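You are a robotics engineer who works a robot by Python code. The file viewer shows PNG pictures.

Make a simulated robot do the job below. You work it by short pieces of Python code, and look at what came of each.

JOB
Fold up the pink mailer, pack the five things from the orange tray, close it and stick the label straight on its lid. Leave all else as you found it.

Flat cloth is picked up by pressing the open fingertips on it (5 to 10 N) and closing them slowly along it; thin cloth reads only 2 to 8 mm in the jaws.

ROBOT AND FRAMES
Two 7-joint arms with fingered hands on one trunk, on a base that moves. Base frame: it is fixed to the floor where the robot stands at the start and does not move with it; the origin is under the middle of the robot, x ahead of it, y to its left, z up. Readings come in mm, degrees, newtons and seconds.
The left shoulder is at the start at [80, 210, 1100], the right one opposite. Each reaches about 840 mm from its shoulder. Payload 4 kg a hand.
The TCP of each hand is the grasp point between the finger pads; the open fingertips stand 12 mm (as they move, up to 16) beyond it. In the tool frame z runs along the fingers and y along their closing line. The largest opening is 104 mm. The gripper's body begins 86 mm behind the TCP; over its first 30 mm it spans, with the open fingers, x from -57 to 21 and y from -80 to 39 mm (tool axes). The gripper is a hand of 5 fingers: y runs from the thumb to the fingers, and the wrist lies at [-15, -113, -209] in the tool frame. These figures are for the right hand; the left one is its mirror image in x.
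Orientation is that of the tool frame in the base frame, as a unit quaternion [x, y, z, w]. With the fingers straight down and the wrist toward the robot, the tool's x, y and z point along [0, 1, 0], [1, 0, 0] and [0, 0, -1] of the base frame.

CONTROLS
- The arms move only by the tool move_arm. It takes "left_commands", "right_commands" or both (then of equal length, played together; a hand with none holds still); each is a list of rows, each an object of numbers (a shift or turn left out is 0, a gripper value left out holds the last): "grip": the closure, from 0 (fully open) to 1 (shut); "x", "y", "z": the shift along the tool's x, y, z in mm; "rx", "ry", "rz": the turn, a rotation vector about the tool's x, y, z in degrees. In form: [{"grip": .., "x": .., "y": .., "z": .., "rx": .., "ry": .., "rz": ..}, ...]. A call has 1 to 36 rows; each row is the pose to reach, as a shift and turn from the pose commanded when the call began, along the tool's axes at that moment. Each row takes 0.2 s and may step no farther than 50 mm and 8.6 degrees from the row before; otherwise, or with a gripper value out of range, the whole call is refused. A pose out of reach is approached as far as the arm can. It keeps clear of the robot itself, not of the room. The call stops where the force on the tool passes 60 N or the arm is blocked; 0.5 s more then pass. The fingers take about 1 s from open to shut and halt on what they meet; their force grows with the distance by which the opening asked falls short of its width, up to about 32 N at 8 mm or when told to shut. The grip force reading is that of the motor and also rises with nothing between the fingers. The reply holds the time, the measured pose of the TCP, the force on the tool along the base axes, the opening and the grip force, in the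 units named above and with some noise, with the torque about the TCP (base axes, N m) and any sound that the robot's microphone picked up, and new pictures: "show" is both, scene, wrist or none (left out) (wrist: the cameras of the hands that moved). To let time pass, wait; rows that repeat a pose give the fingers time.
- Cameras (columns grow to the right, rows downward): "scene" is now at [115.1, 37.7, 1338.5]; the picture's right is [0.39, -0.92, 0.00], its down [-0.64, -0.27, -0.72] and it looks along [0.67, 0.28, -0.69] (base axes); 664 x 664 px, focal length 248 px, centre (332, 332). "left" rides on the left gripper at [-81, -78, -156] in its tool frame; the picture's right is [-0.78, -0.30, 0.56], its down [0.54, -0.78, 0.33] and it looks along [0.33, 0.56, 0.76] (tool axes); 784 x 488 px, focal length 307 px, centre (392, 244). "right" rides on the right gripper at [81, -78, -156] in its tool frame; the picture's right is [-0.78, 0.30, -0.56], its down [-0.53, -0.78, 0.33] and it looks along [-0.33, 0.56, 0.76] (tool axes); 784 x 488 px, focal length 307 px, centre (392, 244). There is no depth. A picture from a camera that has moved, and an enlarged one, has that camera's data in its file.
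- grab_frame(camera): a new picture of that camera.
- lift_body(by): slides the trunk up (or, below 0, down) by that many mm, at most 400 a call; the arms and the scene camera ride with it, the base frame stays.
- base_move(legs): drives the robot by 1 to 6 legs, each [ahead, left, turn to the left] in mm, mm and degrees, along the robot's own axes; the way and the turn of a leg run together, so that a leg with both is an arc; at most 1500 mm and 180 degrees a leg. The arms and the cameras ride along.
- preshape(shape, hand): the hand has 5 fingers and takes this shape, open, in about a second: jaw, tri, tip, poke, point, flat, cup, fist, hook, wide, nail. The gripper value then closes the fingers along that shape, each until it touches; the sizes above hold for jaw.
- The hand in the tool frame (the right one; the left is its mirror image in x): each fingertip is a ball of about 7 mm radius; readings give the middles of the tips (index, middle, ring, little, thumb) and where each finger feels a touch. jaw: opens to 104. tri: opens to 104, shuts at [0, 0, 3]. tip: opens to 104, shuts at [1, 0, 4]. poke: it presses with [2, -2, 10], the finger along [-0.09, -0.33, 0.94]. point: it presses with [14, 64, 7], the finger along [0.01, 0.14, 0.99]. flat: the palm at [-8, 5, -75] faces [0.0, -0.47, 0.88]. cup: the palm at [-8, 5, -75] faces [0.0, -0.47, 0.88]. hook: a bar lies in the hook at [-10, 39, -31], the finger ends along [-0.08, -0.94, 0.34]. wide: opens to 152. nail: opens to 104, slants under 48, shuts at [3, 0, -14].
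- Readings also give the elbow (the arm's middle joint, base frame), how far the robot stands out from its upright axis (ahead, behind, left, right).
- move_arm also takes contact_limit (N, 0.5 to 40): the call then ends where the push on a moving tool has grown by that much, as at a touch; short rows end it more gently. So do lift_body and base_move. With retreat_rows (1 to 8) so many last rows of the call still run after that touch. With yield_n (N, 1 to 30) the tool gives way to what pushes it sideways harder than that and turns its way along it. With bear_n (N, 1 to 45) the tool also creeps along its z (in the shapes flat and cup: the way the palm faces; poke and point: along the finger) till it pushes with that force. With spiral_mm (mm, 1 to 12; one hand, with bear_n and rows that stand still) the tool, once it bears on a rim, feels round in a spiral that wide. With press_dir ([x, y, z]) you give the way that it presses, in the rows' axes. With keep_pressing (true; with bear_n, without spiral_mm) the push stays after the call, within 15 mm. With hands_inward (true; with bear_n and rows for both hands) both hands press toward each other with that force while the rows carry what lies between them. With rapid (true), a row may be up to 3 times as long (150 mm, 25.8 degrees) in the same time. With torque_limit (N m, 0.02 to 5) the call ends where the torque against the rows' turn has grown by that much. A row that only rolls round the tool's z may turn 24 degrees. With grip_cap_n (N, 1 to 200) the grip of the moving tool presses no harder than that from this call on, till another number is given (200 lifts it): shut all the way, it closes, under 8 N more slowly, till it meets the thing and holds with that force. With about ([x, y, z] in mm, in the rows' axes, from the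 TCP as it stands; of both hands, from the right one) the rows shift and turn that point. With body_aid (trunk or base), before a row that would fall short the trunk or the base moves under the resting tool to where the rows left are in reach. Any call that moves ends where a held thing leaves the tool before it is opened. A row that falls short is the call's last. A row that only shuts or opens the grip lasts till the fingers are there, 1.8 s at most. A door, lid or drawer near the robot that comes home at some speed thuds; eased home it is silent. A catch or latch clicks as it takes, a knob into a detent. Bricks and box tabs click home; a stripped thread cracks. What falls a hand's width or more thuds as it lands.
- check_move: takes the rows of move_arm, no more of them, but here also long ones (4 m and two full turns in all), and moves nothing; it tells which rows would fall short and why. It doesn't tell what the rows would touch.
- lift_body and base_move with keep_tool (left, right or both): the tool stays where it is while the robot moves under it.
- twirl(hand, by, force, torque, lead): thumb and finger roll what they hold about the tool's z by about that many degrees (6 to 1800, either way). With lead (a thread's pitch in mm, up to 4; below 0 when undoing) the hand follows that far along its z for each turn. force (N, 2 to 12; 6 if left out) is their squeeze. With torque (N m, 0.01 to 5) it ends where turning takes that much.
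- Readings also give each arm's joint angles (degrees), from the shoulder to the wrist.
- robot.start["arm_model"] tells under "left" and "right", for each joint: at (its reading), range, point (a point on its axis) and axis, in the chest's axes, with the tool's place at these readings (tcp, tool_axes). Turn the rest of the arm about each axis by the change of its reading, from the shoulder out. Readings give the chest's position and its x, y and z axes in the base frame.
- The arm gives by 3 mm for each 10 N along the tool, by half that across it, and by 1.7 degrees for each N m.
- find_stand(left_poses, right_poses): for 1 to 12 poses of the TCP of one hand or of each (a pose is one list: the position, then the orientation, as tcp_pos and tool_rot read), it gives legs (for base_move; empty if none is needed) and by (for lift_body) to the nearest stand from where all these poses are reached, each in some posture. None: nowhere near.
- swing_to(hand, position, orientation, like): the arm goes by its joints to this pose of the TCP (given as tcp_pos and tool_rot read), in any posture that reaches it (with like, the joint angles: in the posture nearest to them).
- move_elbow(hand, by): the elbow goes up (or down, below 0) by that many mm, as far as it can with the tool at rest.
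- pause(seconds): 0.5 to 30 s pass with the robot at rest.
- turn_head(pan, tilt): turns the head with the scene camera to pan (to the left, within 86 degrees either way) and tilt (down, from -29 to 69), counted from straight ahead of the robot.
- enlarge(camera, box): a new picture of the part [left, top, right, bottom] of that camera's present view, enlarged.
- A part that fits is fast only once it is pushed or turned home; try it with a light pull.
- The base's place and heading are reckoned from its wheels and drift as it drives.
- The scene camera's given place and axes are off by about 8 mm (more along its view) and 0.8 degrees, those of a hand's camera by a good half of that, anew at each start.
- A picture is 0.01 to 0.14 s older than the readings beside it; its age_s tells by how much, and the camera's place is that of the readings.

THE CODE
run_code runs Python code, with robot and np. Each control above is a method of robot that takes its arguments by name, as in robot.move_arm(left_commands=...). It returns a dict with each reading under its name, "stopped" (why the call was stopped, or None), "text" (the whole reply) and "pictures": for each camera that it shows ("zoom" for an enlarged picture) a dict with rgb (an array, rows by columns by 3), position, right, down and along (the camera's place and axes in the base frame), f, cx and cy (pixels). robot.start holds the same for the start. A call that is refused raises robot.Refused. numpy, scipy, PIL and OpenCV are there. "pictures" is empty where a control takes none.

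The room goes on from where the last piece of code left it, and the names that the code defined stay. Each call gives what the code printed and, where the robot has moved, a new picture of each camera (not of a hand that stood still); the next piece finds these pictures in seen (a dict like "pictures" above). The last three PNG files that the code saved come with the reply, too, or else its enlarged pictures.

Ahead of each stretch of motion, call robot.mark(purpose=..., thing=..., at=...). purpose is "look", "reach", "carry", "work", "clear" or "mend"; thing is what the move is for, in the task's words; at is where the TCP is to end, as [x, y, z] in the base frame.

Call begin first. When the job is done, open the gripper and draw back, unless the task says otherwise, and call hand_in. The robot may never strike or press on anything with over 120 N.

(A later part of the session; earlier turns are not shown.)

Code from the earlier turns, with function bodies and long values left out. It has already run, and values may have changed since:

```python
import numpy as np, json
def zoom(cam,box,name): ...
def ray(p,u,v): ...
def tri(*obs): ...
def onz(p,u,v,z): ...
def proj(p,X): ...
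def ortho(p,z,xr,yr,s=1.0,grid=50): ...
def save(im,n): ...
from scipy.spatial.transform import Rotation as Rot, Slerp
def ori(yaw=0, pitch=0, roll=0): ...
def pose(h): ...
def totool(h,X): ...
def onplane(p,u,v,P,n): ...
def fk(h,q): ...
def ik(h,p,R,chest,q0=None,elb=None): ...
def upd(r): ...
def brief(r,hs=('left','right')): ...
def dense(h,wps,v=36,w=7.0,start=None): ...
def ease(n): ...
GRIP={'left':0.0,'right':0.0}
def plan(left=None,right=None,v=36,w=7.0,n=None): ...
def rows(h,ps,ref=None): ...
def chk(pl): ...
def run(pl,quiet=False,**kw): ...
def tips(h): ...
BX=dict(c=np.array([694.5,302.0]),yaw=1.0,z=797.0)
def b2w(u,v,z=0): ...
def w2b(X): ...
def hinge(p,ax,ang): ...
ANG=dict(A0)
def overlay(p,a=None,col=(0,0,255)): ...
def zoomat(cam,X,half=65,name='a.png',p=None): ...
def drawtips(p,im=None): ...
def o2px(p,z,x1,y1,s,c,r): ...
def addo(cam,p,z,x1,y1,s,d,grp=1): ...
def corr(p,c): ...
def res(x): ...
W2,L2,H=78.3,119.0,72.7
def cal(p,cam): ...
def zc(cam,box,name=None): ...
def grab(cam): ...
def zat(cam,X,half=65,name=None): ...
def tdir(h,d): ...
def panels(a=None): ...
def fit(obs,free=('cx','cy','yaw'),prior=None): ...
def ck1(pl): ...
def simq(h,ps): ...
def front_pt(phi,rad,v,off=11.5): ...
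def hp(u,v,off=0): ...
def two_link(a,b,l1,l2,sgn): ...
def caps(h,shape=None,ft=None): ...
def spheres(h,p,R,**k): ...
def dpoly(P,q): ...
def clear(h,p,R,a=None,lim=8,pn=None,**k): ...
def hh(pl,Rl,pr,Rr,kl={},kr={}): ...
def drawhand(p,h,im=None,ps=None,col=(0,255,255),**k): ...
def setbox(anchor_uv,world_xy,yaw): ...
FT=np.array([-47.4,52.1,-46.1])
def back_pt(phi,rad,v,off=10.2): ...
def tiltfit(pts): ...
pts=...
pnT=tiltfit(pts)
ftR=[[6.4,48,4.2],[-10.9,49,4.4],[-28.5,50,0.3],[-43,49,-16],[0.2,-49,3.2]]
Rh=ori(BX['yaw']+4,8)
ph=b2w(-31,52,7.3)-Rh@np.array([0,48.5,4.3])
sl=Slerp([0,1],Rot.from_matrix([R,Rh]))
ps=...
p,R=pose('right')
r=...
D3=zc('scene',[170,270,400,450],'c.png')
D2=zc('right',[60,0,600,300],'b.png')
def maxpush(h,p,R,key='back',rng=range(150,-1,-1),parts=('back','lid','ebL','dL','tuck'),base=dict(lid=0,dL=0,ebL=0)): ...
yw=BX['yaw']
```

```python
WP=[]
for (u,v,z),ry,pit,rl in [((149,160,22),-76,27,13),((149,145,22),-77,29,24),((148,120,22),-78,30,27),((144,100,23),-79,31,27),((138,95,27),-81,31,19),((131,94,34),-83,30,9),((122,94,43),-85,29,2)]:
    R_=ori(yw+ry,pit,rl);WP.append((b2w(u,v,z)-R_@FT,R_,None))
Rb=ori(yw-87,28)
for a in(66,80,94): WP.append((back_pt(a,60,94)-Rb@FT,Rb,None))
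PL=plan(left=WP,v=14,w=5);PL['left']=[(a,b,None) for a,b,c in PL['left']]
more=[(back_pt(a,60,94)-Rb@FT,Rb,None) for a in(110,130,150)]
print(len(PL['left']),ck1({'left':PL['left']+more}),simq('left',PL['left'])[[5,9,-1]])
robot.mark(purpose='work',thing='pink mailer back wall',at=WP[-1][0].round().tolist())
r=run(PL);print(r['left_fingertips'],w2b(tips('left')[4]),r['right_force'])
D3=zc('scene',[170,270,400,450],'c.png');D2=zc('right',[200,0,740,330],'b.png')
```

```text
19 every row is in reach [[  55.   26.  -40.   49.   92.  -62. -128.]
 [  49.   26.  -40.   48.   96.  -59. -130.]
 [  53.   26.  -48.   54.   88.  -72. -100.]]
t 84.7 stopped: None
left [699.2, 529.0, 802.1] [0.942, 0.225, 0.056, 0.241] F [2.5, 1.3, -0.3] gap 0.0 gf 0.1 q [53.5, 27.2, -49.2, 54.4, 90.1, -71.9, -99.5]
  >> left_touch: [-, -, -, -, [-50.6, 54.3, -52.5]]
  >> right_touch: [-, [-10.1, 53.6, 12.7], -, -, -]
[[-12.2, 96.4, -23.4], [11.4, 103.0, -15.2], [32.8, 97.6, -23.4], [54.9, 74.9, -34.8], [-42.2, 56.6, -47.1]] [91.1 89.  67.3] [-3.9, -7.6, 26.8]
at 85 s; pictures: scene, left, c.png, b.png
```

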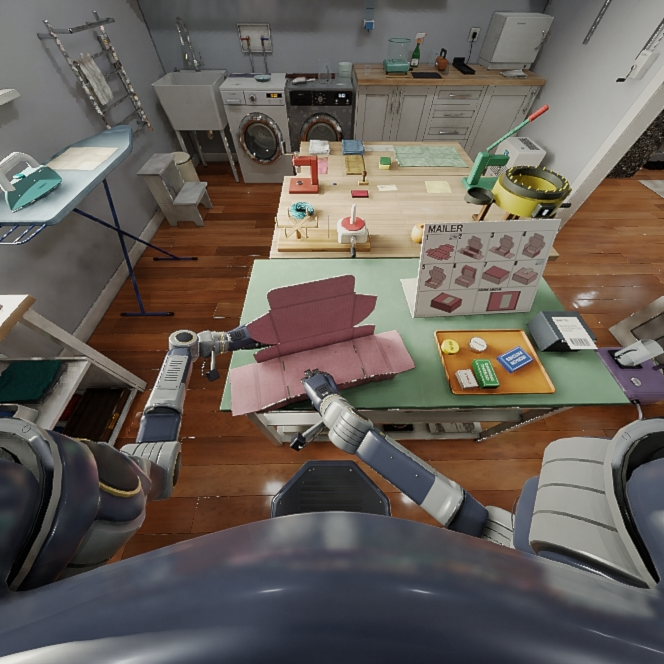

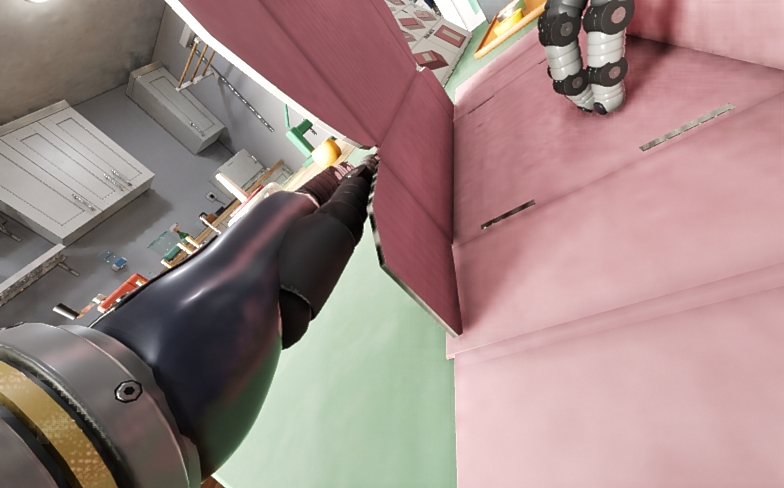

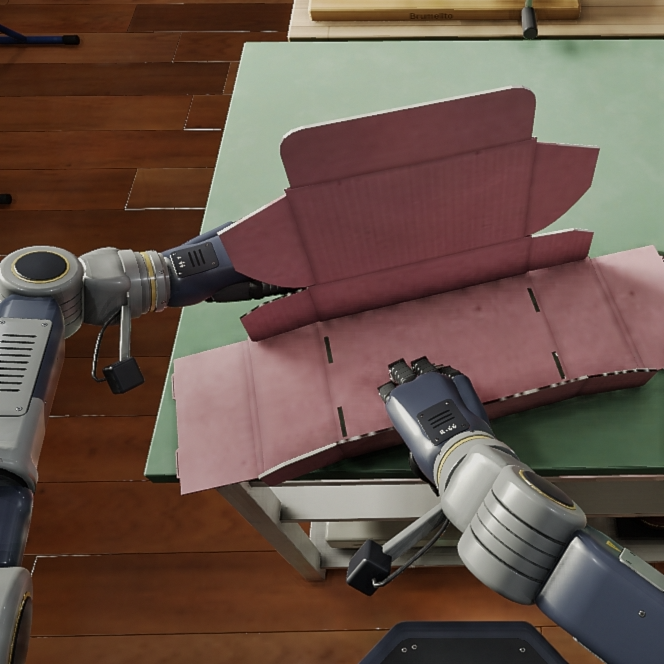

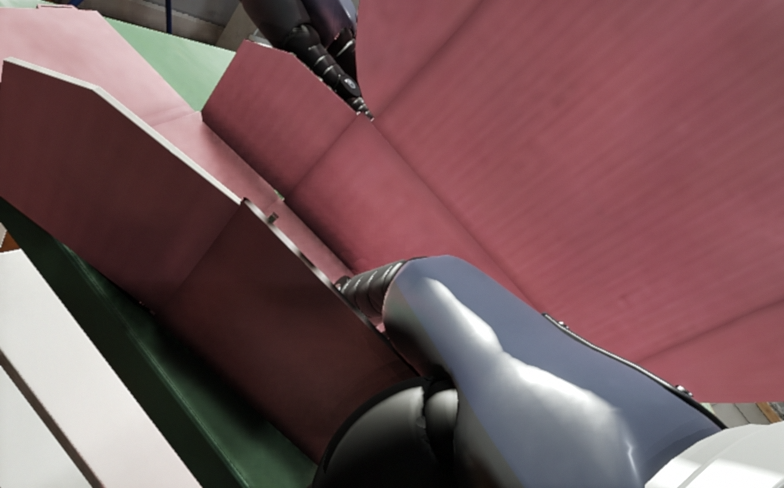

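```python
D1=grab('left')
ANG.update(back=95,ebL=8,dL=5,lid=0);BX['yaw']=15
fit([(D3,'iL',2,173,361),(D3,'iL',3,182,494),(D3,'iR',2,654,246),(D3,'lid',2,289,189),(D3,'lid',3,536,139),(D3,'dL',4,220,232),(D3,'dR',4,599,149),(D3,'ebL',2,241,317),(D3,'ebL',1,252,341),(D3,'ebR',2,592,233),(D2,'lid',1,370,118),(D2,'ebL',2,246,41),(D2,'base',2,282,201),(D2,'front',2,245,199),(D1,'oL',2,447,359),(D1,'base',2,453,243),(D1,'ebL',1,461,334),(D1,'ebL',2,385,262)],free=('cx','cy','yaw','back','lid','dL','ebL','front','ebR'))
save(overlay(D3),'a.png');save(overlay(D1),'b.png')
print([w2b(t) for t in tips('left')],[w2b(t) for t in tips('right')])
```

```text
{'cx': 623.9, 'cy': 356.9, 'yaw': 15.5, 'back': 89.8, 'lid': 0.5, 'dL': 4.3, 'ebL': 5.8, 'front': 83.0, 'ebR': 3.3} res [2.  0.4 0.4 3.3 0.3 1.7 1.8 1.1 1.  3.4 2.7 0.6 0.5 1.1 3.2 1.5 2.1 1.3]
[array([121.2,  71.4,  65.5]), array([146.2,  66.6,  61.4]), array([165.5,  79.3,  65.9]), array([182.2, 108.5,  65. ]), array([ 82.7, 111. ,  67.3])] [array([-31.5,  62.7,   7.6]), array([-25.6,  48.1,   7.9]), array([-25.6,  29.2,  11.5]), array([-24.5,  15. ,  26.3]), array([-126.3,   35.2,  -12.4])]
at 85 s; pictures: a.png, b.png
```

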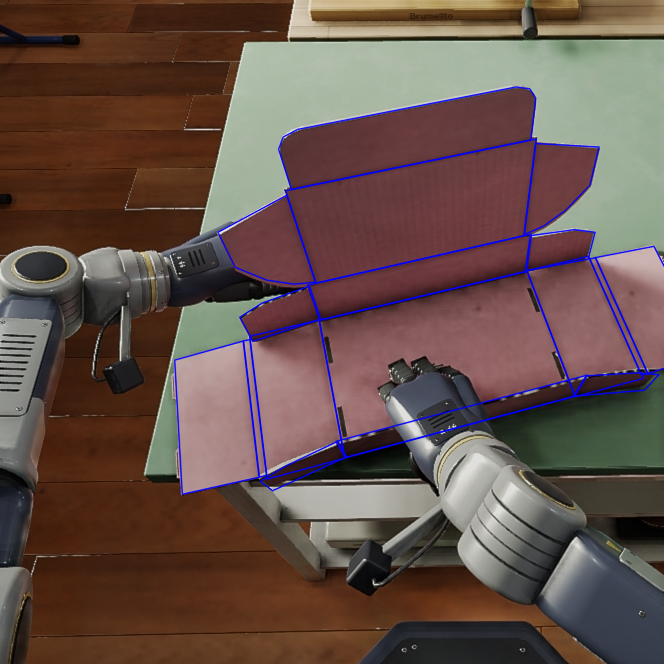

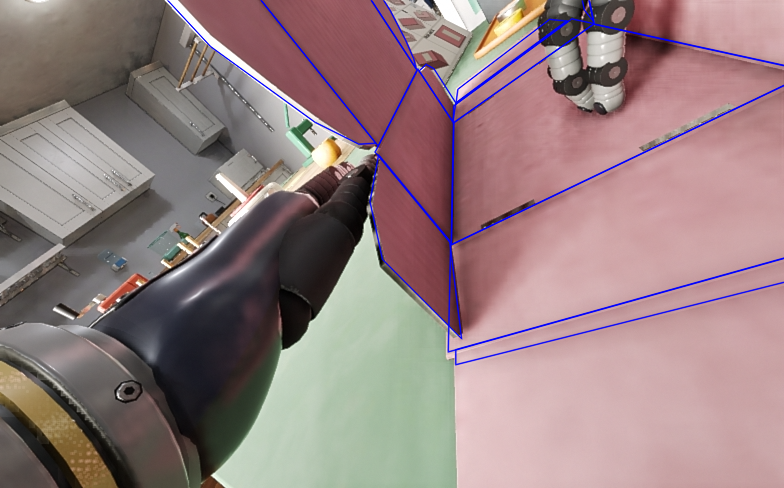

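```python
yw=BX['yaw'];FT2=np.array([-43,56,-47.]);Rb=ori(yw-84,28)
WP=[(back_pt(a,rd,v)-Rb@FT2,Rb,None) for a,rd,v in[(97,59,96),(106,57,78),(118,57,64),(132,57,62),(146,57,62)]]
for (a,_,_),ang in zip(WP,(97,106,118,132,146)): print(ang,clear('left',a,Rb,dict(back=ang,ebL=0,dL=0),lim=4),hh(a,Rb,*pose('right')))
PL=plan(left=WP,v=13,w=5);PL['left']=[(a,b,None) for a,b,c in PL['left']]
print(len(PL['left']),ck1(PL))
```

```text
97 [('back', 'th2', 0), ('back', 't4', 1), ('ebL', 'th2', -1), ('ebL', 't4', 1)] ('t4', 'f0', 107)
106 [('back', 'th2', -1), ('back', 't4', 1), ('ebL', 'th2', 2)] ('t4', 'f2', 92)
118 [('back', 'th2', -1), ('back', 't4', 1)] ('t4', 'f2', 75)
132 [('back', 'th2', -2), ('back', 't4', 0), ('ebL', 'thenar', 3)] ('t4', 'f2', 62)
146 [('back', 'th2', -2), ('back', 't4', 0), ('back', 'th1', 2), ('ebL', 'thenar', 0), ('ebL', 'th1', 2), ('ebL', 'th2', 3)] ('t4', 'f2', 50)
9 every row is in reach
at 85 s; pictures: scene
```

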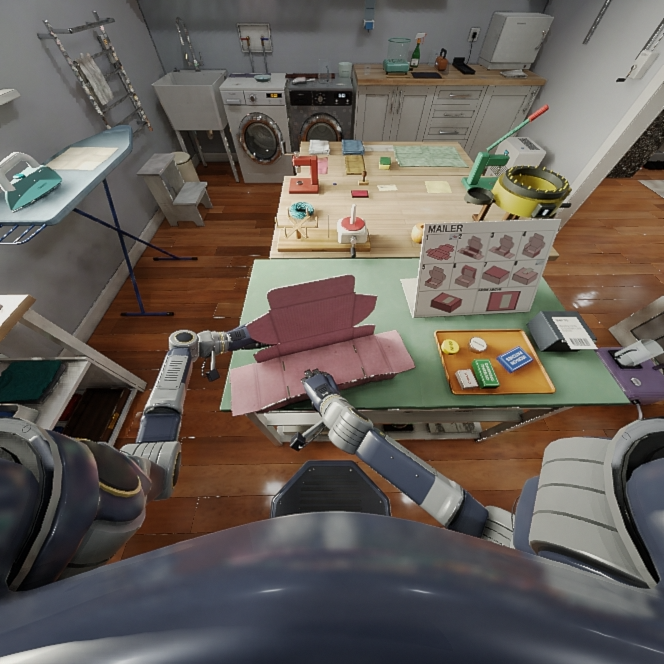

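```python
WP=[]
for a,rd,v,ry,pit in[(97,59,96,-85,27),(106,57,78,-87,25),(118,57,64,-87,22),(132,57,62,-87,19),(147,57,62,-86,16)]:
    R_=ori(yw+ry,pit);WP.append((back_pt(a,rd,v)-R_@FT2,R_,None));print(a,clear('left',WP[-1][0],R_,dict(back=a,ebL=0,dL=0),lim=4))
PL=plan(left=WP,v=13,w=5);PL['left']=[(a,b,None) for a,b,c in PL['left']]
print(ck1(PL))
robot.mark(purpose='work',thing='pink mailer back wall',at=WP[-1][0].round().tolist())
r=run(PL);print(r['left_fingertips'],w2b(tips('left')[4]),r['right_force'])
D3=zc('scene',[170,270,400,450],'c.png');D1=grab('left')
```

```text
97 [('back', 'th2', 1), ('back', 't4', 1), ('ebL', 'th2', 0), ('ebL', 't4', 2)]
106 [('back', 'th2', 1), ('back', 't4', 1)]
118 [('back', 't4', 1), ('back', 'th2', 1)]
132 [('back', 't4', 0), ('back', 'th2', 2)]
147 [('back', 't4', 0), ('back', 'th2', 3)]
every row is in reach
t 87.4 stopped: None
left [670.2, 480.6, 779.5] [0.974, 0.178, 0.02, 0.142] F [7.1, 3.7, 6.0] gap 0.0 gf 0.0 q [51.9, 23.7, -56.2, 64.4, 74.9, -69.1, -87.8]
  >> left_touch: [-, -, -, -, [-44.0, 60.8, -40.8]]
  >> right_touch: [-, [-10.0, 50.9, 11.8], -, -, -]
[[-12.2, 96.4, -23.4], [11.4, 103.0, -15.2], [32.8, 97.6, -23.4], [54.9, 74.9, -34.8], [-37.2, 58.8, -49.5]] [45.2 61.4 40.7] [-2.2, -3.8, 27.8]
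at 87 s; pictures: scene, left, c.png
```

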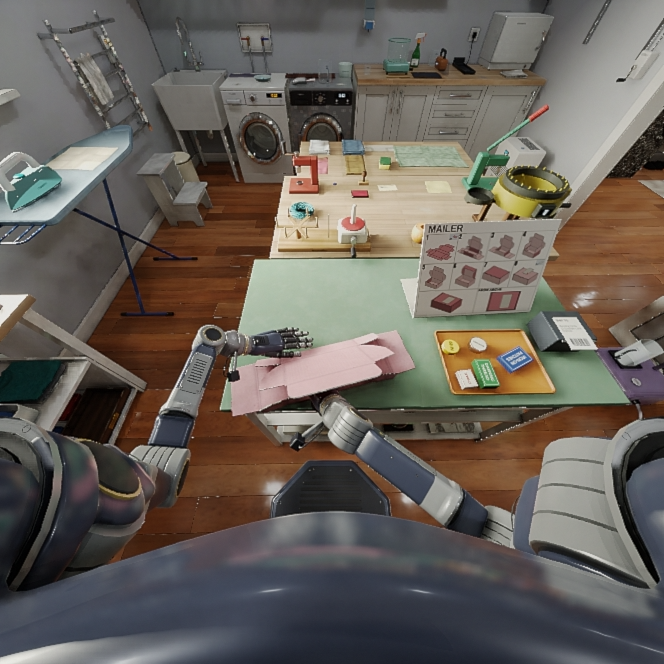

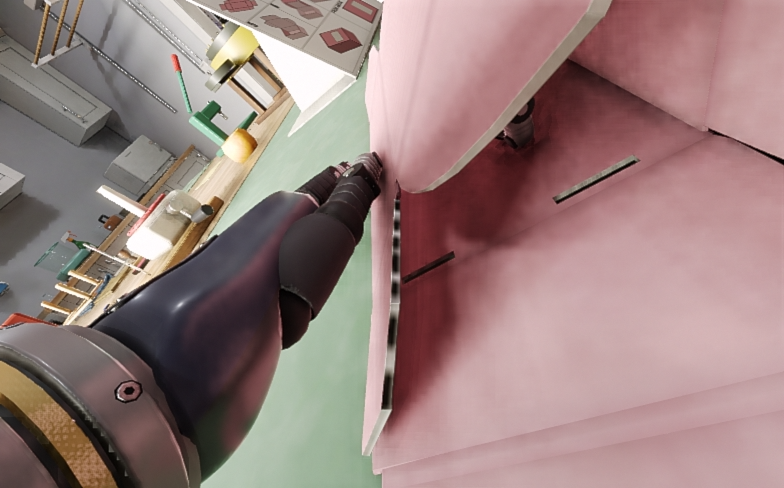

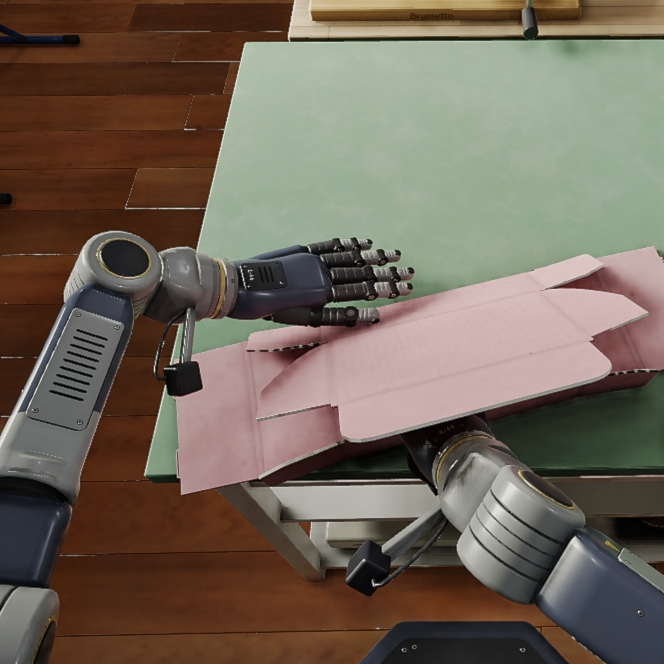

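```python
ANG.update(back=135,ebL=-10,ebR=-10,dL=4,lid=-5)
fit([(D3,'iL',2,172,362),(D3,'iL',3,182,494),(D3,'iR',2,654,246),(D3,'lid',2,336,405),(D3,'dL',4,257,419),(D3,'dR',4,648,312),(D3,'ebL',2,247,350),(D3,'ebR',2,603,264),(D3,'lid',0,543,290),(D3,'lid',1,322,343),(D1,'oL',2,373,473),(D1,'base',3,708,130),(D1,'ebL',2,391,409),(D1,'lid',1,399,186)],free=('cx','cy','yaw','back','lid','dL','ebL','ebR'))
save(overlay(D3),'a.png');save(overlay(D1),'b.png')
```

```text
{'cx': 624.7, 'cy': 357.8, 'yaw': 15.7, 'back': 138.4, 'lid': -0.4, 'dL': 6.8, 'ebL': -4.0, 'ebR': -4.3} res [2.9 0.4 1.1 3.4 0.3 1.9 1.  0.6 5.  6.4 2.4 0.5 0.5 1.3]
at 87 s; pictures: a.png, b.png
```

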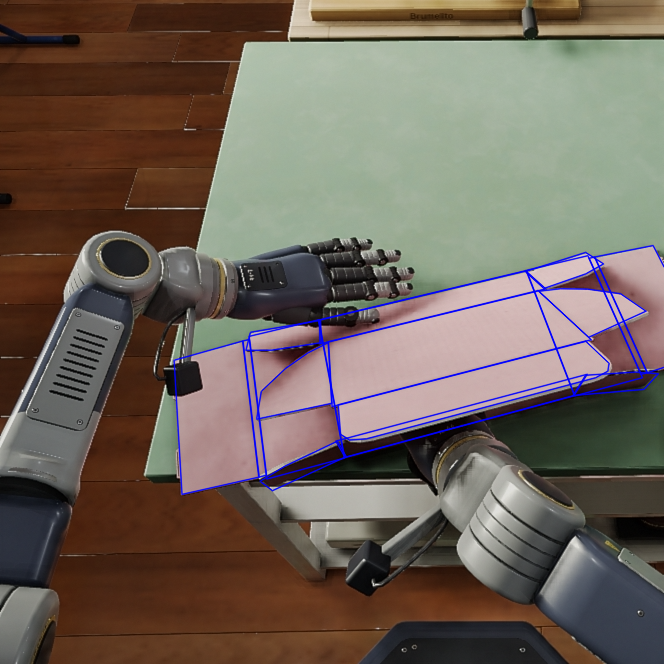

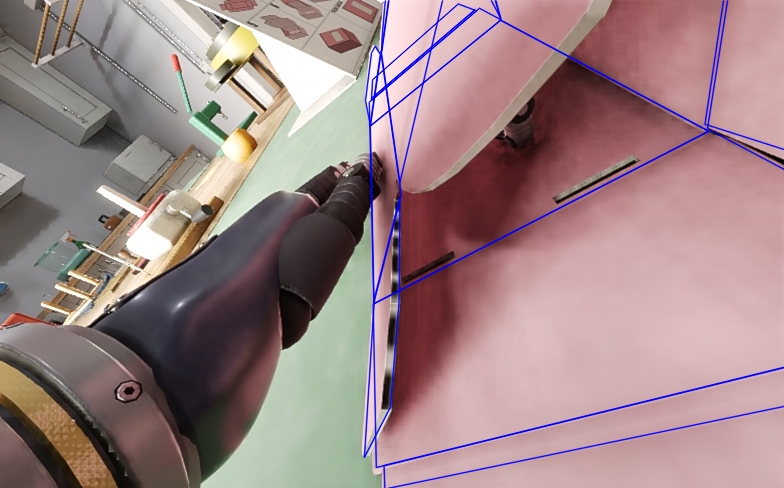

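```python
p,R=pose('left');ex=b2w(1,0)-b2w(0,0)
d=-ex*13+np.array([0,0,-14.]);print(clear('left',p+d,R,dict(back=150),lim=8))
robot.mark(purpose='work',thing='pink mailer back wall',at=(p+d).round().tolist())
r=run({'left':[(p+d*f,R,None) for f in(.3,.6,.85,1)]});print(r['left_fingertips'][4],w2b(tips('left')[4]),r['right_force'])
r=upd(robot.pause(seconds=3));print(r['left_mean force'],r['right_mean force'])
D3=zc('scene',[170,270,400,450]);D1=grab('left')
save(overlay(D3,dict(back=147,lid=-10)),'a.png');save(overlay(D1,dict(back=147,lid=-10)),'b.png')
```

```text
[('base', 't1', -1), ('base', 't0', 3), ('back', 'th2', -12), ('back', 't4', -9), ('back', 't0', -8), ('lid', 'th2', 3), ('lid', 't4', 5), ('ebL', 'th1', -4), ('ebL', 'thenar', -4), ('ebL', 'th2', -3), ('table', 't1', 1), ('table', 't2', 8), ('table', 't0', 8)]
t 88.7 stopped: None
left [661.0, 479.8, 774.1] [0.971, 0.187, 0.011, 0.151] F [13.7, 2.3, 18.2] gap 0.0 gf 0.0 q [54.5, 22.4, -58.1, 64.4, 75.7, -68.9, -88.0]
  >> left_touch: [-, -, -, -, [-40.7, 56.9, -46.5]]
  >> right_touch: [-, [-10.1, 50.1, 10.9], -, -, -]
[-33.0, 59.8, -50.3] [41.7 62.7 37.6] [-1.4, -3.2, 26.8]
[14.72, 1.04, 20.95] [-1.27, -2.95, 27.33]
at 92 s; pictures: scene, left, a.png, b.png
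```

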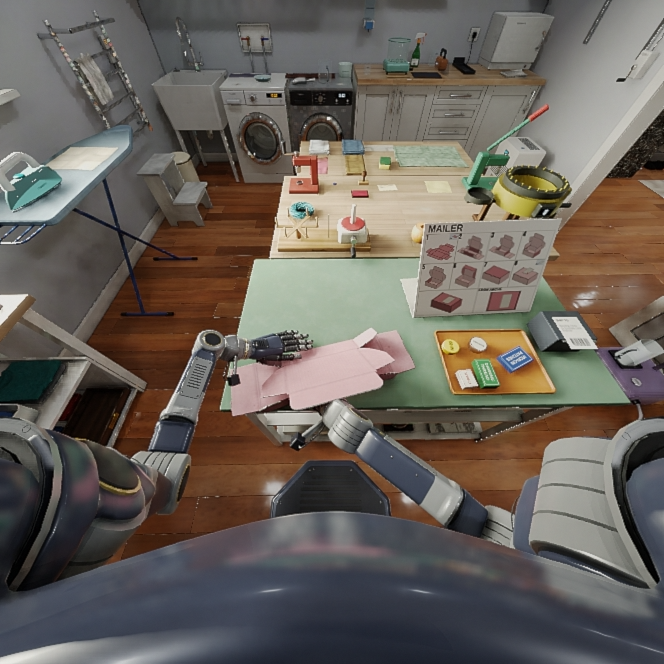

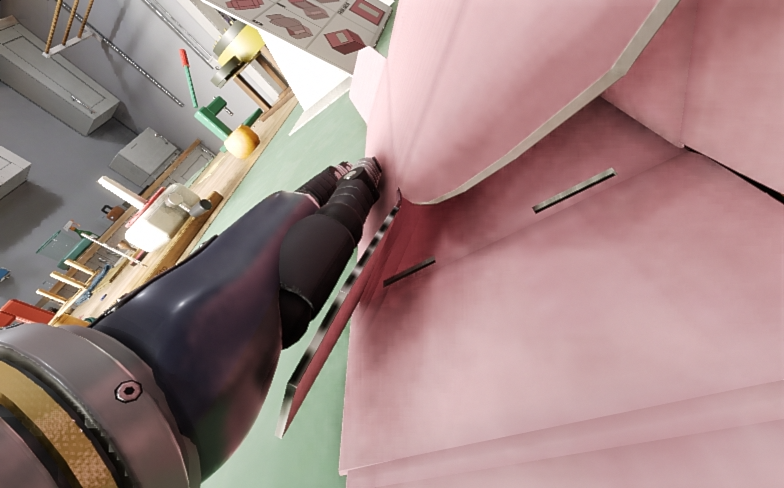

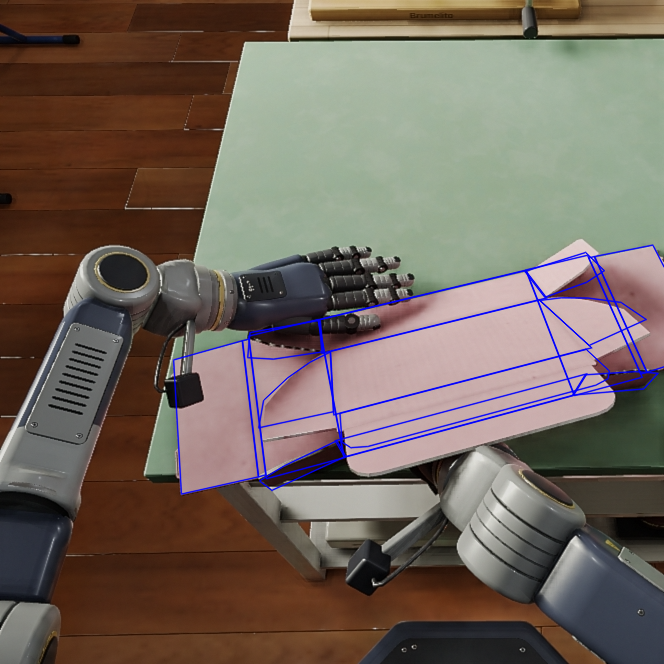

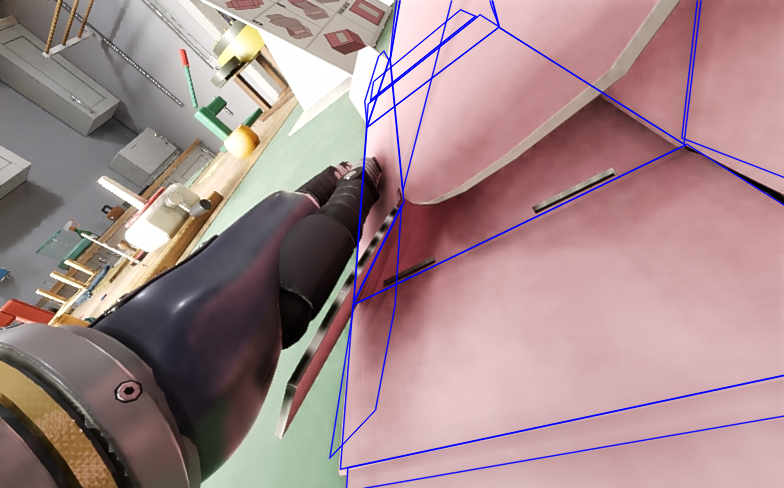

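```python
WP=[]
for a,rd,v,ry,pit,off in[(135,57,62,-87,19,12),(115,57,64,-87,22,12),(95,57,70,-85,25,13),(76,57,85,-82,27,16),(62,62,130,-78,27,22)]:
    R_=ori(yw+ry,pit);WP.append((back_pt(a,rd,v,off)-R_@FT2,R_,None))
R_=ori(yw-72,27);WP.append((b2w(135,225,55)-R_@FT2,R_,None))
R_=ori(yw-62,24);WP.append((b2w(120,280,120)-R_@FT2,R_,None))
for w_ in WP[3:]: print(clear('left',w_[0],w_[1],dict(back=80,lid=0,ebL=-20),lim=8))
PL=plan(left=WP,v=26,w=6);PL['left']=[(a,b,None) for a,b,c in PL['left']]
print(ck1(PL),WP[-1][0])
robot.mark(purpose='clear',thing='pink mailer back wall',at=WP[-1][0].round().tolist())
r=run(PL)
D3=zc('scene',[170,240,420,450],'c.png');D1=grab('left');D2=zc('right',[130,0,700,350],'b.png')
```

```text
[('ebL', 'thenar', -4), ('ebL', 'th1', 2), ('ebL', 'th2', 6)]
[('ebL', 'th1', 6), ('ebL', 'th2', 7)]
[]
[]
every row is in reach [673.77283884 712.64524399 857.68611148]
t 95.3 stopped: None
left [672.3, 705.6, 857.2] [0.919, 0.34, 0.094, 0.177] F [0.5, 0.1, -0.3] gap 0.0 gf 0.1 q [74.2, 32.6, -47.5, 62.5, 83.5, -79.8, -91.7]
  >> right_touch: [-, [-8.9, 49.5, 11.4], -, -, -]
at 95 s; pictures: scene, left, c.png, b.png
```

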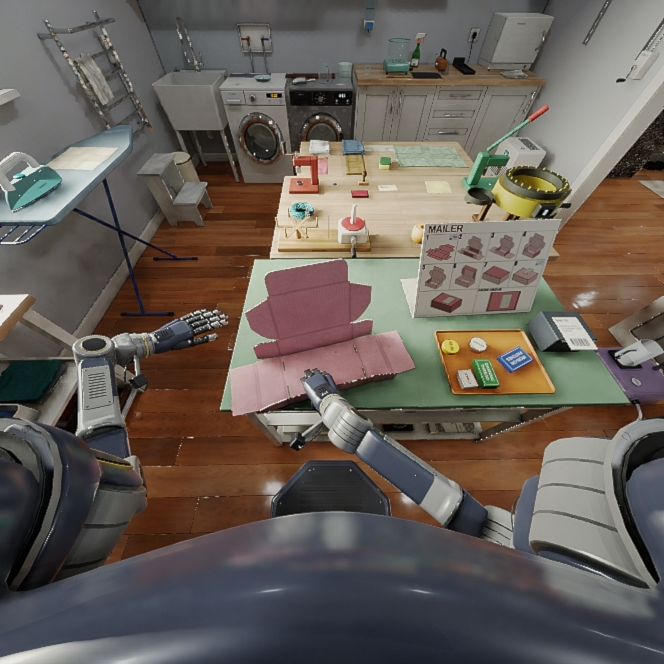

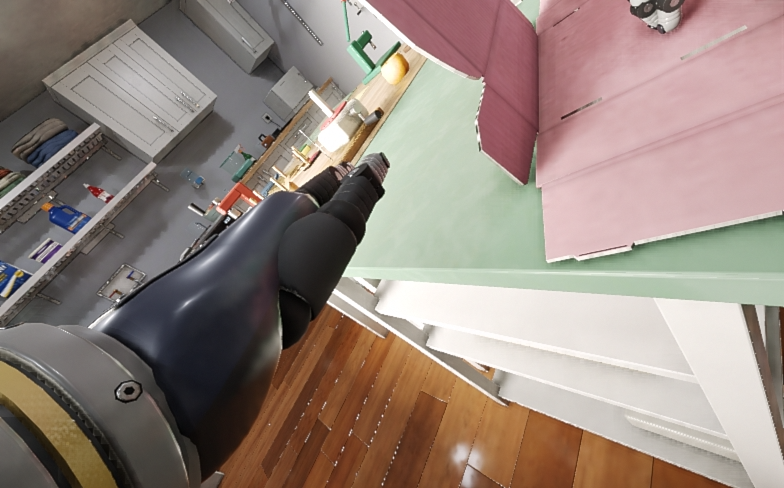

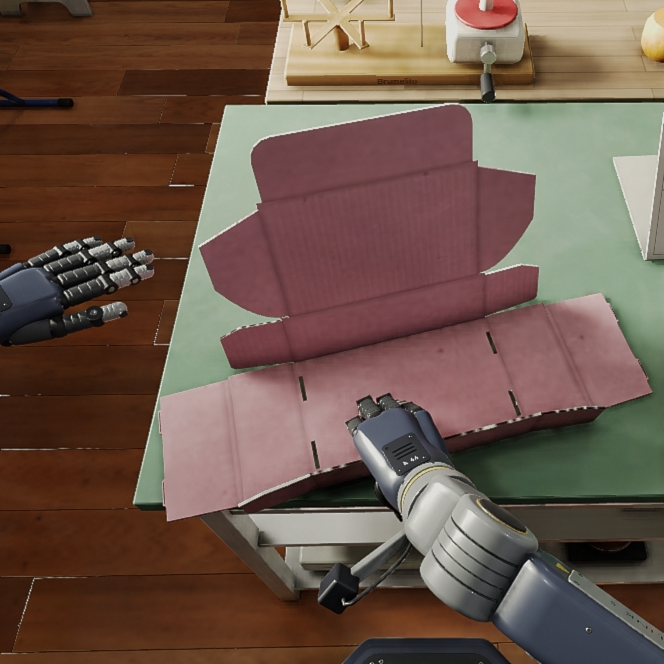

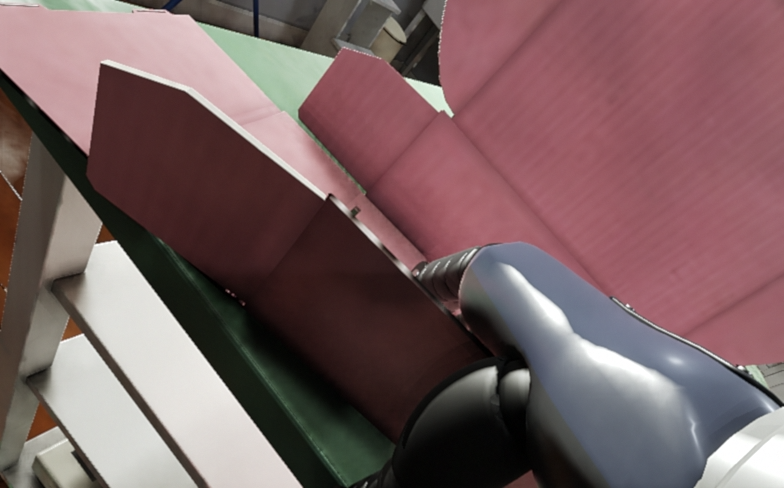

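```python
ANG.update(back=75,ebL=-8,ebR=-8,dL=4,lid=-3)
fit([(D3,'iL',2,159,398),(D3,'iL',3,167,521),(D3,'iR',2,603,293),(D3,'iR',3,652,392),(D3,'lid',2,257,205),(D3,'lid',3,477,162),(D3,'dL',4,199,247),(D3,'dR',4,536,177),(D3,'ebL',2,220,339),(D3,'ebR',2,538,267),(D3,'lid',1,284,316),(D3,'lid',0,480,273),(D2,'lid',1,451,115),(D2,'ebL',2,344,48),(D2,'front',2,333,195),(D2,'efL',2,102,60),(D1,'lid',1,484,77),(D1,'iL',2,547,259),(D1,'ebL',2,481,149)],free=('cx','cy','yaw','back','lid','dL','ebL','ebR','front','efL'))
save(overlay(D3),'a.png');save(overlay(D1),'b.png')
```

```text
{'cx': 623.6, 'cy': 357.3, 'yaw': 15.5, 'back': 76.9, 'lid': 0.1, 'dL': 4.5, 'ebL': -6.6, 'ebR': -6.6, 'front': 82.2, 'efL': -7.3} res [2.1 1.  1.6 0.9 0.9 0.4 0.8 2.  0.9 2.2 5.4 2.5 2.1 1.5 1.6 0.4 1.7 1.9
 1.1]
at 95 s; pictures: a.png, b.png
```

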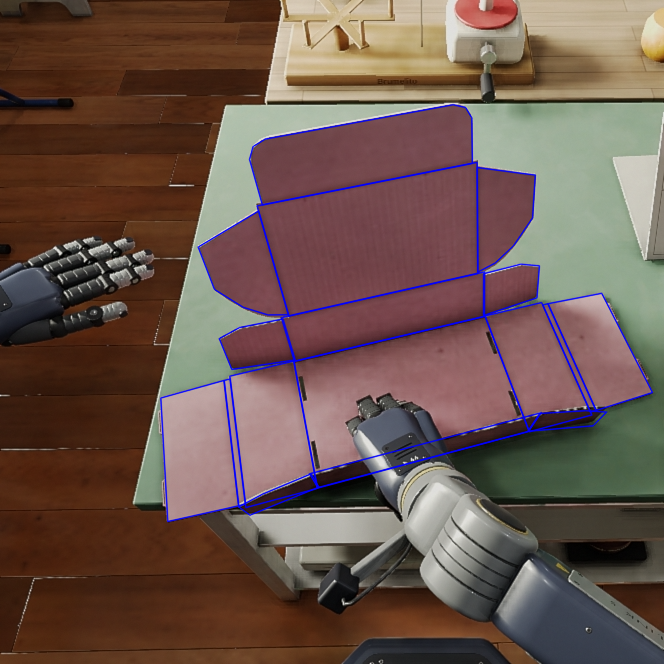

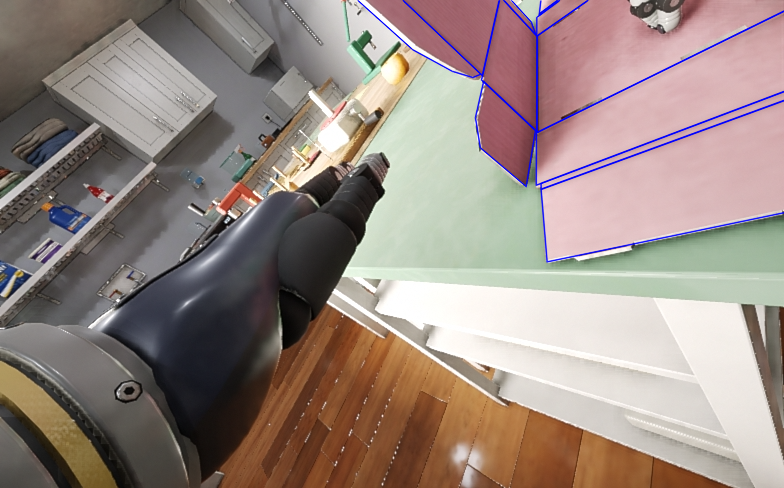

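```python
robot.mark(purpose='reach',thing='pink mailer left back ear',at=pose('left')[0].round().tolist())
r=upd(robot.preshape(shape='jaw',hand='left'));GRIP['left']=0
p,R=pose('right');gp=b2w(-84.5,46,36);Rg=ori(BX['yaw']+3,7);sl=Slerp([0,1],Rot.from_matrix([R,Rg]))
robot.mark(purpose='reach',thing='pink mailer front wall',at=gp.round().tolist())
r=run({'right':[(p+[0,0,10],R,.2),(p*.4+gp*.6+[0,0,4],sl(.5).as_matrix(),.4),(gp,Rg,.7),(gp,Rg,1.0)]},grip_cap_n=26)
p,R=pose('right');tg=np.array([504,369,p[2]+1.5])
PL=plan(right=[(tg,ori(BX['yaw']+3+18,7),1.0)],v=10,w=3.5)
robot.mark(purpose='carry',thing='pink mailer',at=tg.round().tolist())
r=run(PL)
D3=zc('scene',[170,240,420,450],'c.png')
```

```text
t 99.9 stopped: None
right [527.8, 376.1, 820.1] [0.581, 0.814, 0.016, 0.019] F [0.1, 0.7, 0.1] gap 2.9 gf 25.6 q [-55.3, -6.1, -0.2, 102.5, -25.5, -65.2, 40.8]
  >> right_touch: [[5.1, 4.6, 2.6], [-10.8, 2.1, 4.3], [-25.9, -1.8, 0.1], -, [-0.3, 0.3, 1.5]]
t 102.2 stopped: None
right [504.4, 370.4, 821.1] [0.449, 0.892, 0.053, 0.03] F [0.3, 0.2, 0.1] gap 1.6 gf 26.1 q [-56.0, -16.1, 4.0, 108.2, -13.4, -50.1, 20.7]
  >> right_touch: [[8.8, 4.3, 2.8], [-11.2, 1.1, 3.4], [-26.1, -2.0, -1.0], -, [1.9, 0.7, 2.4]]
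at 103 s; pictures: scene, right, left, c.png
```

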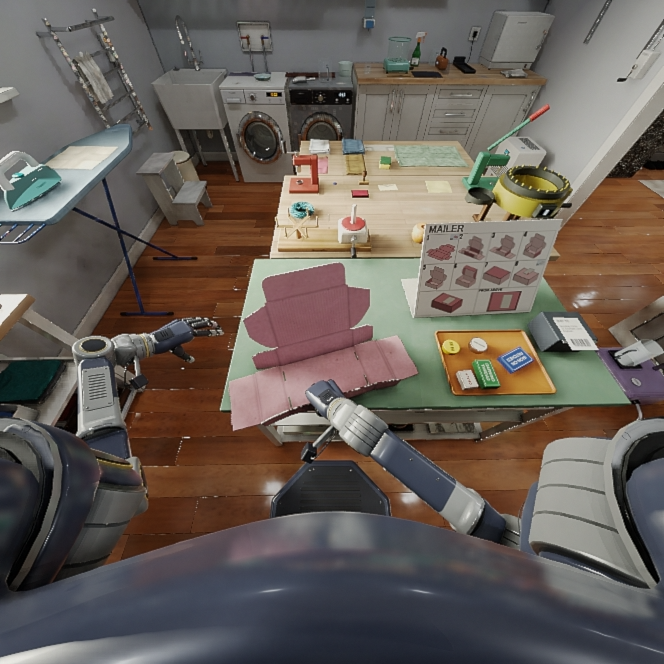

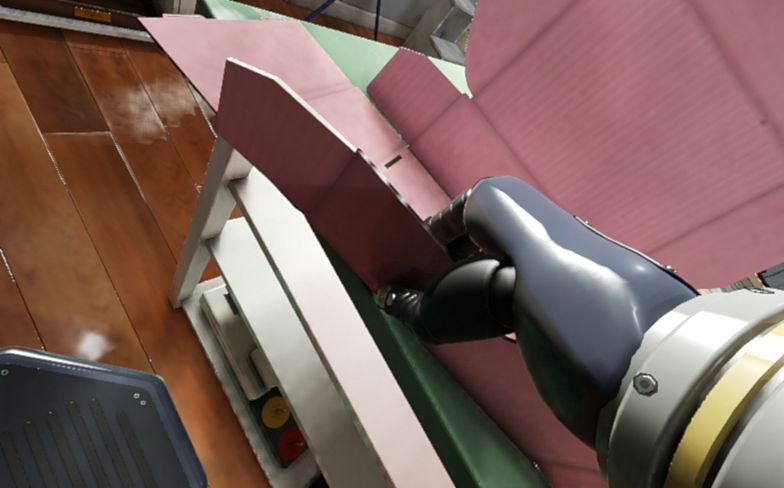

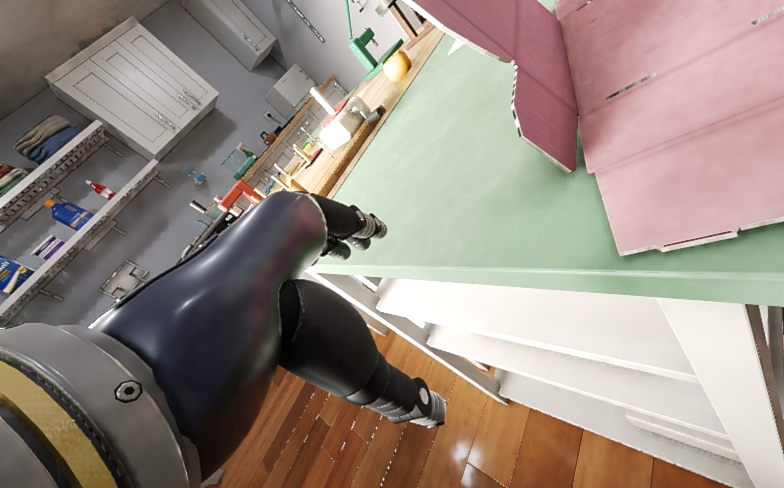

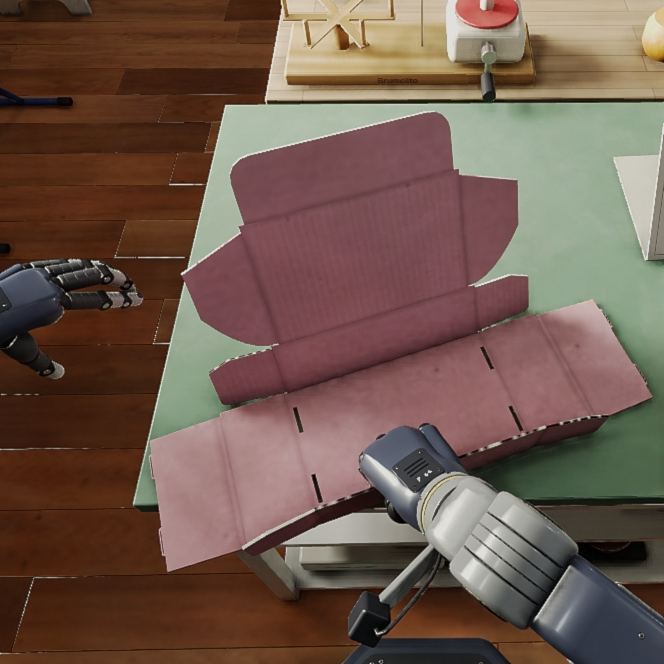

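```python
BX['yaw']=21
fit([(D3,'iL',2,149,441),(D3,'iL',3,168,571),(D3,'iR',2,592,299),(D3,'iR',3,652,397),(D3,'lid',2,239,227),(D3,'lid',3,457,170),(D3,'dL',4,181,274),(D3,'dR',4,518,181),(D3,'ebL',2,209,376),(D3,'ebR',2,528,277),(D3,'lid',1,274,345)],free=('cx','cy','yaw','back'))
print(panels()['iL'].round(),panels()['base'].round())
```

```text
{'cx': 595.6, 'cy': 359.2, 'yaw': 20.1, 'back': 72.1} res [0.9 0.8 1.1 0.9 1.3 0.7 1.  1.9 3.6 2.1 4.5]
[[456. 522. 803.]
 [597. 574. 803.]
 [569. 640. 803.]
 [434. 590. 803.]] [[563. 220. 803.]
 [710. 274. 803.]
 [628. 498. 803.]
 [481. 444. 803.]]
at 103 s; pictures: none, as the robot has not moved
```

```python
ANG['back']=76
def ear_pt(k,e,r,hg,off=10.0):
    s=1 if k[2]=='L' else -1;f=k[1]=='f'
    T=hinge([-W2,0,-1.5],[0,1,0],ANG['front']) if f else hinge([W2,0,-1.5],[0,-1,0],ANG['back'])
    T=T@hinge([0,s*117,-1.5],[s,0,0],e)
    q=T@np.array([(-W2-hg) if f else (W2+hg),s*(117+r),-1.5-off,1]);return b2w(*q[:3])
def jawtips(h,g):
    G=[0,.2,.5,1];T=np.array([[[6.4,57.7,3.6],[-11.1,59.4,4.5],[-28.8,59,.2],[-43.3,57,-19.6],[.1,-59.3,2.1]],[[6.4,48.5,4.1],[-11,48.8,4.4],[-28.3,49.5,.3],[-42.7,49,-15.5],[.2,-49.5,3.2]],[[6.4,32.8,4.7],[-10.9,33.2,4.3],[-28,35.2,.4],[-42.3,35.4,-12.3],[.2,-34.2,4.3]],[[6,7,4],[-11,7,4],[-27,8,0],[-42,10,-12],[0,-8,3]]])
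    t=np.array([[np.interp(g,G,T[:,i,j]) for j in range(3)] for i in range(5)])
    if h=='left': t[:,0]*=-1
    return t
yw=BX['yaw']
Rh=ori(yw+62,0);ph=b2w(-8,-58,11.8)
print('hold',clear('right',ph,Rh,ft=jawtips('right',.5)))
ft=jawtips('left',.55);EB=[]
for e,r_,ry,pit,rl,off in[(-7,60,-18,0,-20,17),(10,59,-18,0,-19,10),(35,58,-18,0,-15,10),(60,58,-18,0,-9,10),(90,58,-18,2,-2,10),(120,58,-15,8,4,10),(142,58,-12,14,6,10),(158,58,-10,18,6,10)]:
    R_=ori(yw+ry,pit,rl);p_=ear_pt('ebL',e,r_,34,off)-R_@ft[0];EB.append((p_,R_,.55))
    print(e,w2b(p_+R_@ft[0]),clear('left',p_,R_,dict(ebL=e),ft=ft,lim=6),hh(p_,R_,ph,Rh,dict(ft=ft),dict(ft=jawtips('right',.5))))
```

```text
hold [('base', 't4', -2), ('base', 't0', -2), ('base', 't1', -1), ('table', 't4', 2), ('table', 't0', 3), ('table', 't1', 3)]
-7 [110.  174.5  25.6] [] ('t0', 'f2', 200)
10 [ 86.1 176.8  31.6] [('ebL', 't0', 2)] ('t0', 'f0', 193)
35 [ 62.2 170.2  37.6] [('ebL', 't0', 2)] ('t0', 'f0', 179)
60 [ 42.6 154.7  42.4] [('ebL', 't0', 1), ('ebL', 'f0', 3)] ('t0', 'f0', 160)
90 [ 30.2 127.   45.5] [('ebL', 'f0', -3), ('ebL', 't0', -1)] ('f0', 'f1', 130)
120 [32.9 96.7 44.9] [('ebL', 'f0', -5), ('ebL', 't0', -4)] ('cam', 'cam', 81)
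142 [44.2 77.5 42. ] [('ebL', 'f0', -4), ('ebL', 't0', -3)] ('cam', 'cam', 53)
158 [56.4 67.  39. ] [('ebL', 'f0', -2), ('ebL', 't0', -1), ('ebL', 'f2', 4)] ('cam', 'cam', 41)
at 103 s; pictures: none, as the robot has not moved
```

```python
p,R=pose('right');Rh=ori(yw+80,0);ph=b2w(-10,-58,11.8)
GRIP['right']=0.55
pl,Rl0=pose('left');e0=EB[0]
PL=plan(right=[(p+[0,0,6],R,.5),(p+[2,0,72],ori(42,4),.5),(b2w(-40,-20,100),ori(yw+55,0),.5),(ph+[0,0,50],Rh,.5),(ph+[0,0,9],Rh,.5)],
        left=[(pl+[0,-15,25],ori(-32,16,-5),.2),(e0[0]+[8,55,20],e0[1],.55),(e0[0],e0[1],.55)],v=30)
for a in PL['left'][4::2]: print(clear('left',a[0],a[1],ft=jawtips('left',a[2]),lim=8),end='')
for a in PL['right'][3::1]: print([c for c in clear('right',a[0],a[1],ft=jawtips('right',.5),lim=5)],end='')
print(len(PL['left']),ck1(PL),simq('left',PL['left'])[-1],simq('right',PL['right'])[-1])
```

```text
[][][][][][][][][][][][][][][][]14 every row is in reach [ 88. -12. -52. 102.  26. -74. -32.] [-30.  20.  27.  78.  28. -99. -91.]
at 105 s; pictures: scene
```

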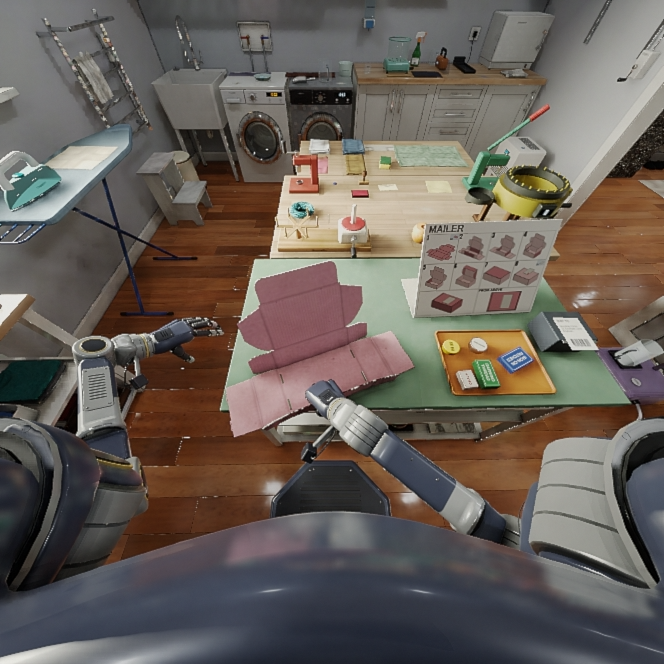

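```python
D3=zc('scene',[170,240,420,450],'c.png');print(robot.grab_frame(camera='scene')['text'][:200])
```

```text
taken
at 108 s; pictures: c.png
```

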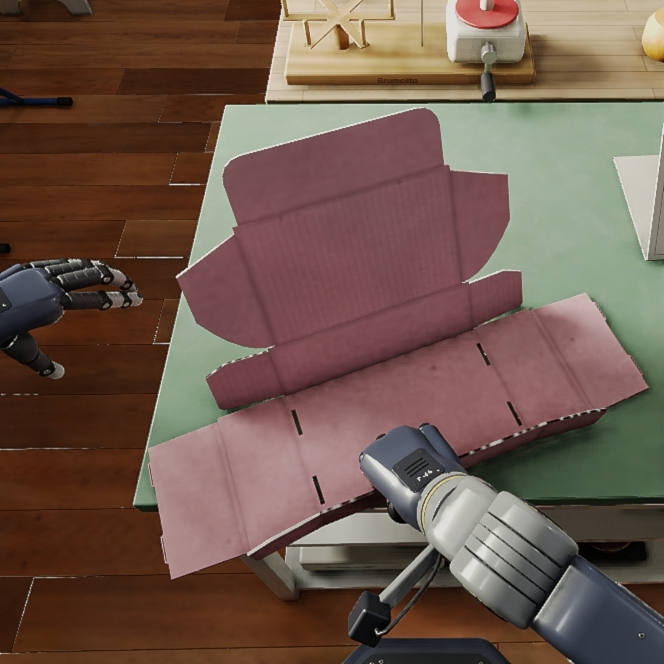

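```python
fit([(D3,'iL',2,147,449),(D3,'iL',3,171,579),(D3,'iR',2,587,292),(D3,'iR',3,649,388),(D3,'lid',2,232,228),(D3,'lid',3,448,165),(D3,'dL',4,176,277),(D3,'dR',4,508,175),(D3,'ebL',2,205,380),(D3,'ebR',2,521,271),(D3,'lid',1,270,347)],free=('cx','cy','yaw','back','lid'))
yw=BX['yaw'];upd(robot.pause(seconds=0.5))
p,R=pose('right');Rh=ori(yw+78,0);ph=b2w(-10,-58,11.8)
pl,Rl0=pose('left');ft=jawtips('left',.55)
R_=ori(yw-30,0,-20);e0=(ear_pt('ebL',-7,60,34,22)-R_@ft[0],R_)
PL=plan(right=[(p+[0,0,6],R,.5),(p+[2,0,72],ori(42,4),.5),(b2w(-40,-20,100),ori(yw+55,0),.5),(ph+[0,0,50],Rh,.5),(ph+[0,0,9],Rh,.5)],
        left=[(pl+[0,-15,20],ori(-34,16,-5),.2),(e0[0]+[2,30,6],e0[1],.55)],v=30)
PL['right']=[(p,R,.7),(p,R,.5)]+[(a,b,.5) for a,b,c in PL['right']];PL['left']=[(pl,Rl0,0)]*2+PL['left']
print(ck1(PL),clear('left',*PL['left'][-1][:2],ft=ft,lim=15))
robot.mark(purpose='reach',thing='pink mailer left back ear',at=PL['left'][-1][0].round().tolist())
r=run(PL)
p,R=pose('right');d0=p[2]-815.2;HOLD0=(p+[0,0,-d0],R)
robot.mark(purpose='work',thing='hold the pink mailer down',at=HOLD0[0].round().tolist())
r=run({'right':[(p+[0,0,-d],R,None) for d in (d0*.5,d0-1,d0+1,d0+3,d0+3)]},bear_n=25,keep_pressing=True)
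D3=zc('scene',[170,240,420,450],'c.png');D1=grab('left');D2=grab('right')
```

```text
{'cx': 597.4, 'cy': 360.1, 'yaw': 22.2, 'back': 72.8, 'lid': -3.3} res [1.2 0.6 1.9 1.2 0.7 0.7 0.7 1.8 1.6 1.1 5.3]
every row is in reach []
t 116.8 stopped: None
left [612.0, 608.2, 836.0] [0.743, 0.646, -0.133, 0.114] F [0.2, -0.1, -0.2] gap 42.3 gf 0.0 q [87.3, 4.1, -55.0, 95.3, 40.9, -79.5, -34.3]
right [611.1, 300.9, 826.5] [-0.088, 0.996, 0.001, -0.001] F [-0.6, -0.6, -0.3] gap 50.3 gf 0.1 q [-29.3, 20.8, 25.9, 77.9, 28.5, -99.1, -90.8]
t 118.3 stopped: None
right [611.1, 301.6, 813.9] [-0.087, 0.996, 0.004, 0.0] F [-3.1, -3.2, 25.2] gap 52.0 gf 0.1 q [-28.6, 20.8, 25.7, 75.4, 28.8, -97.1, -92.3]
  >> right_touch: [[10.7, 35.4, 12.7], [-8.5, 32.0, 12.1], -, -, [5.1, -39.3, 11.5]]
at 118 s; pictures: scene, right, left, c.png
```

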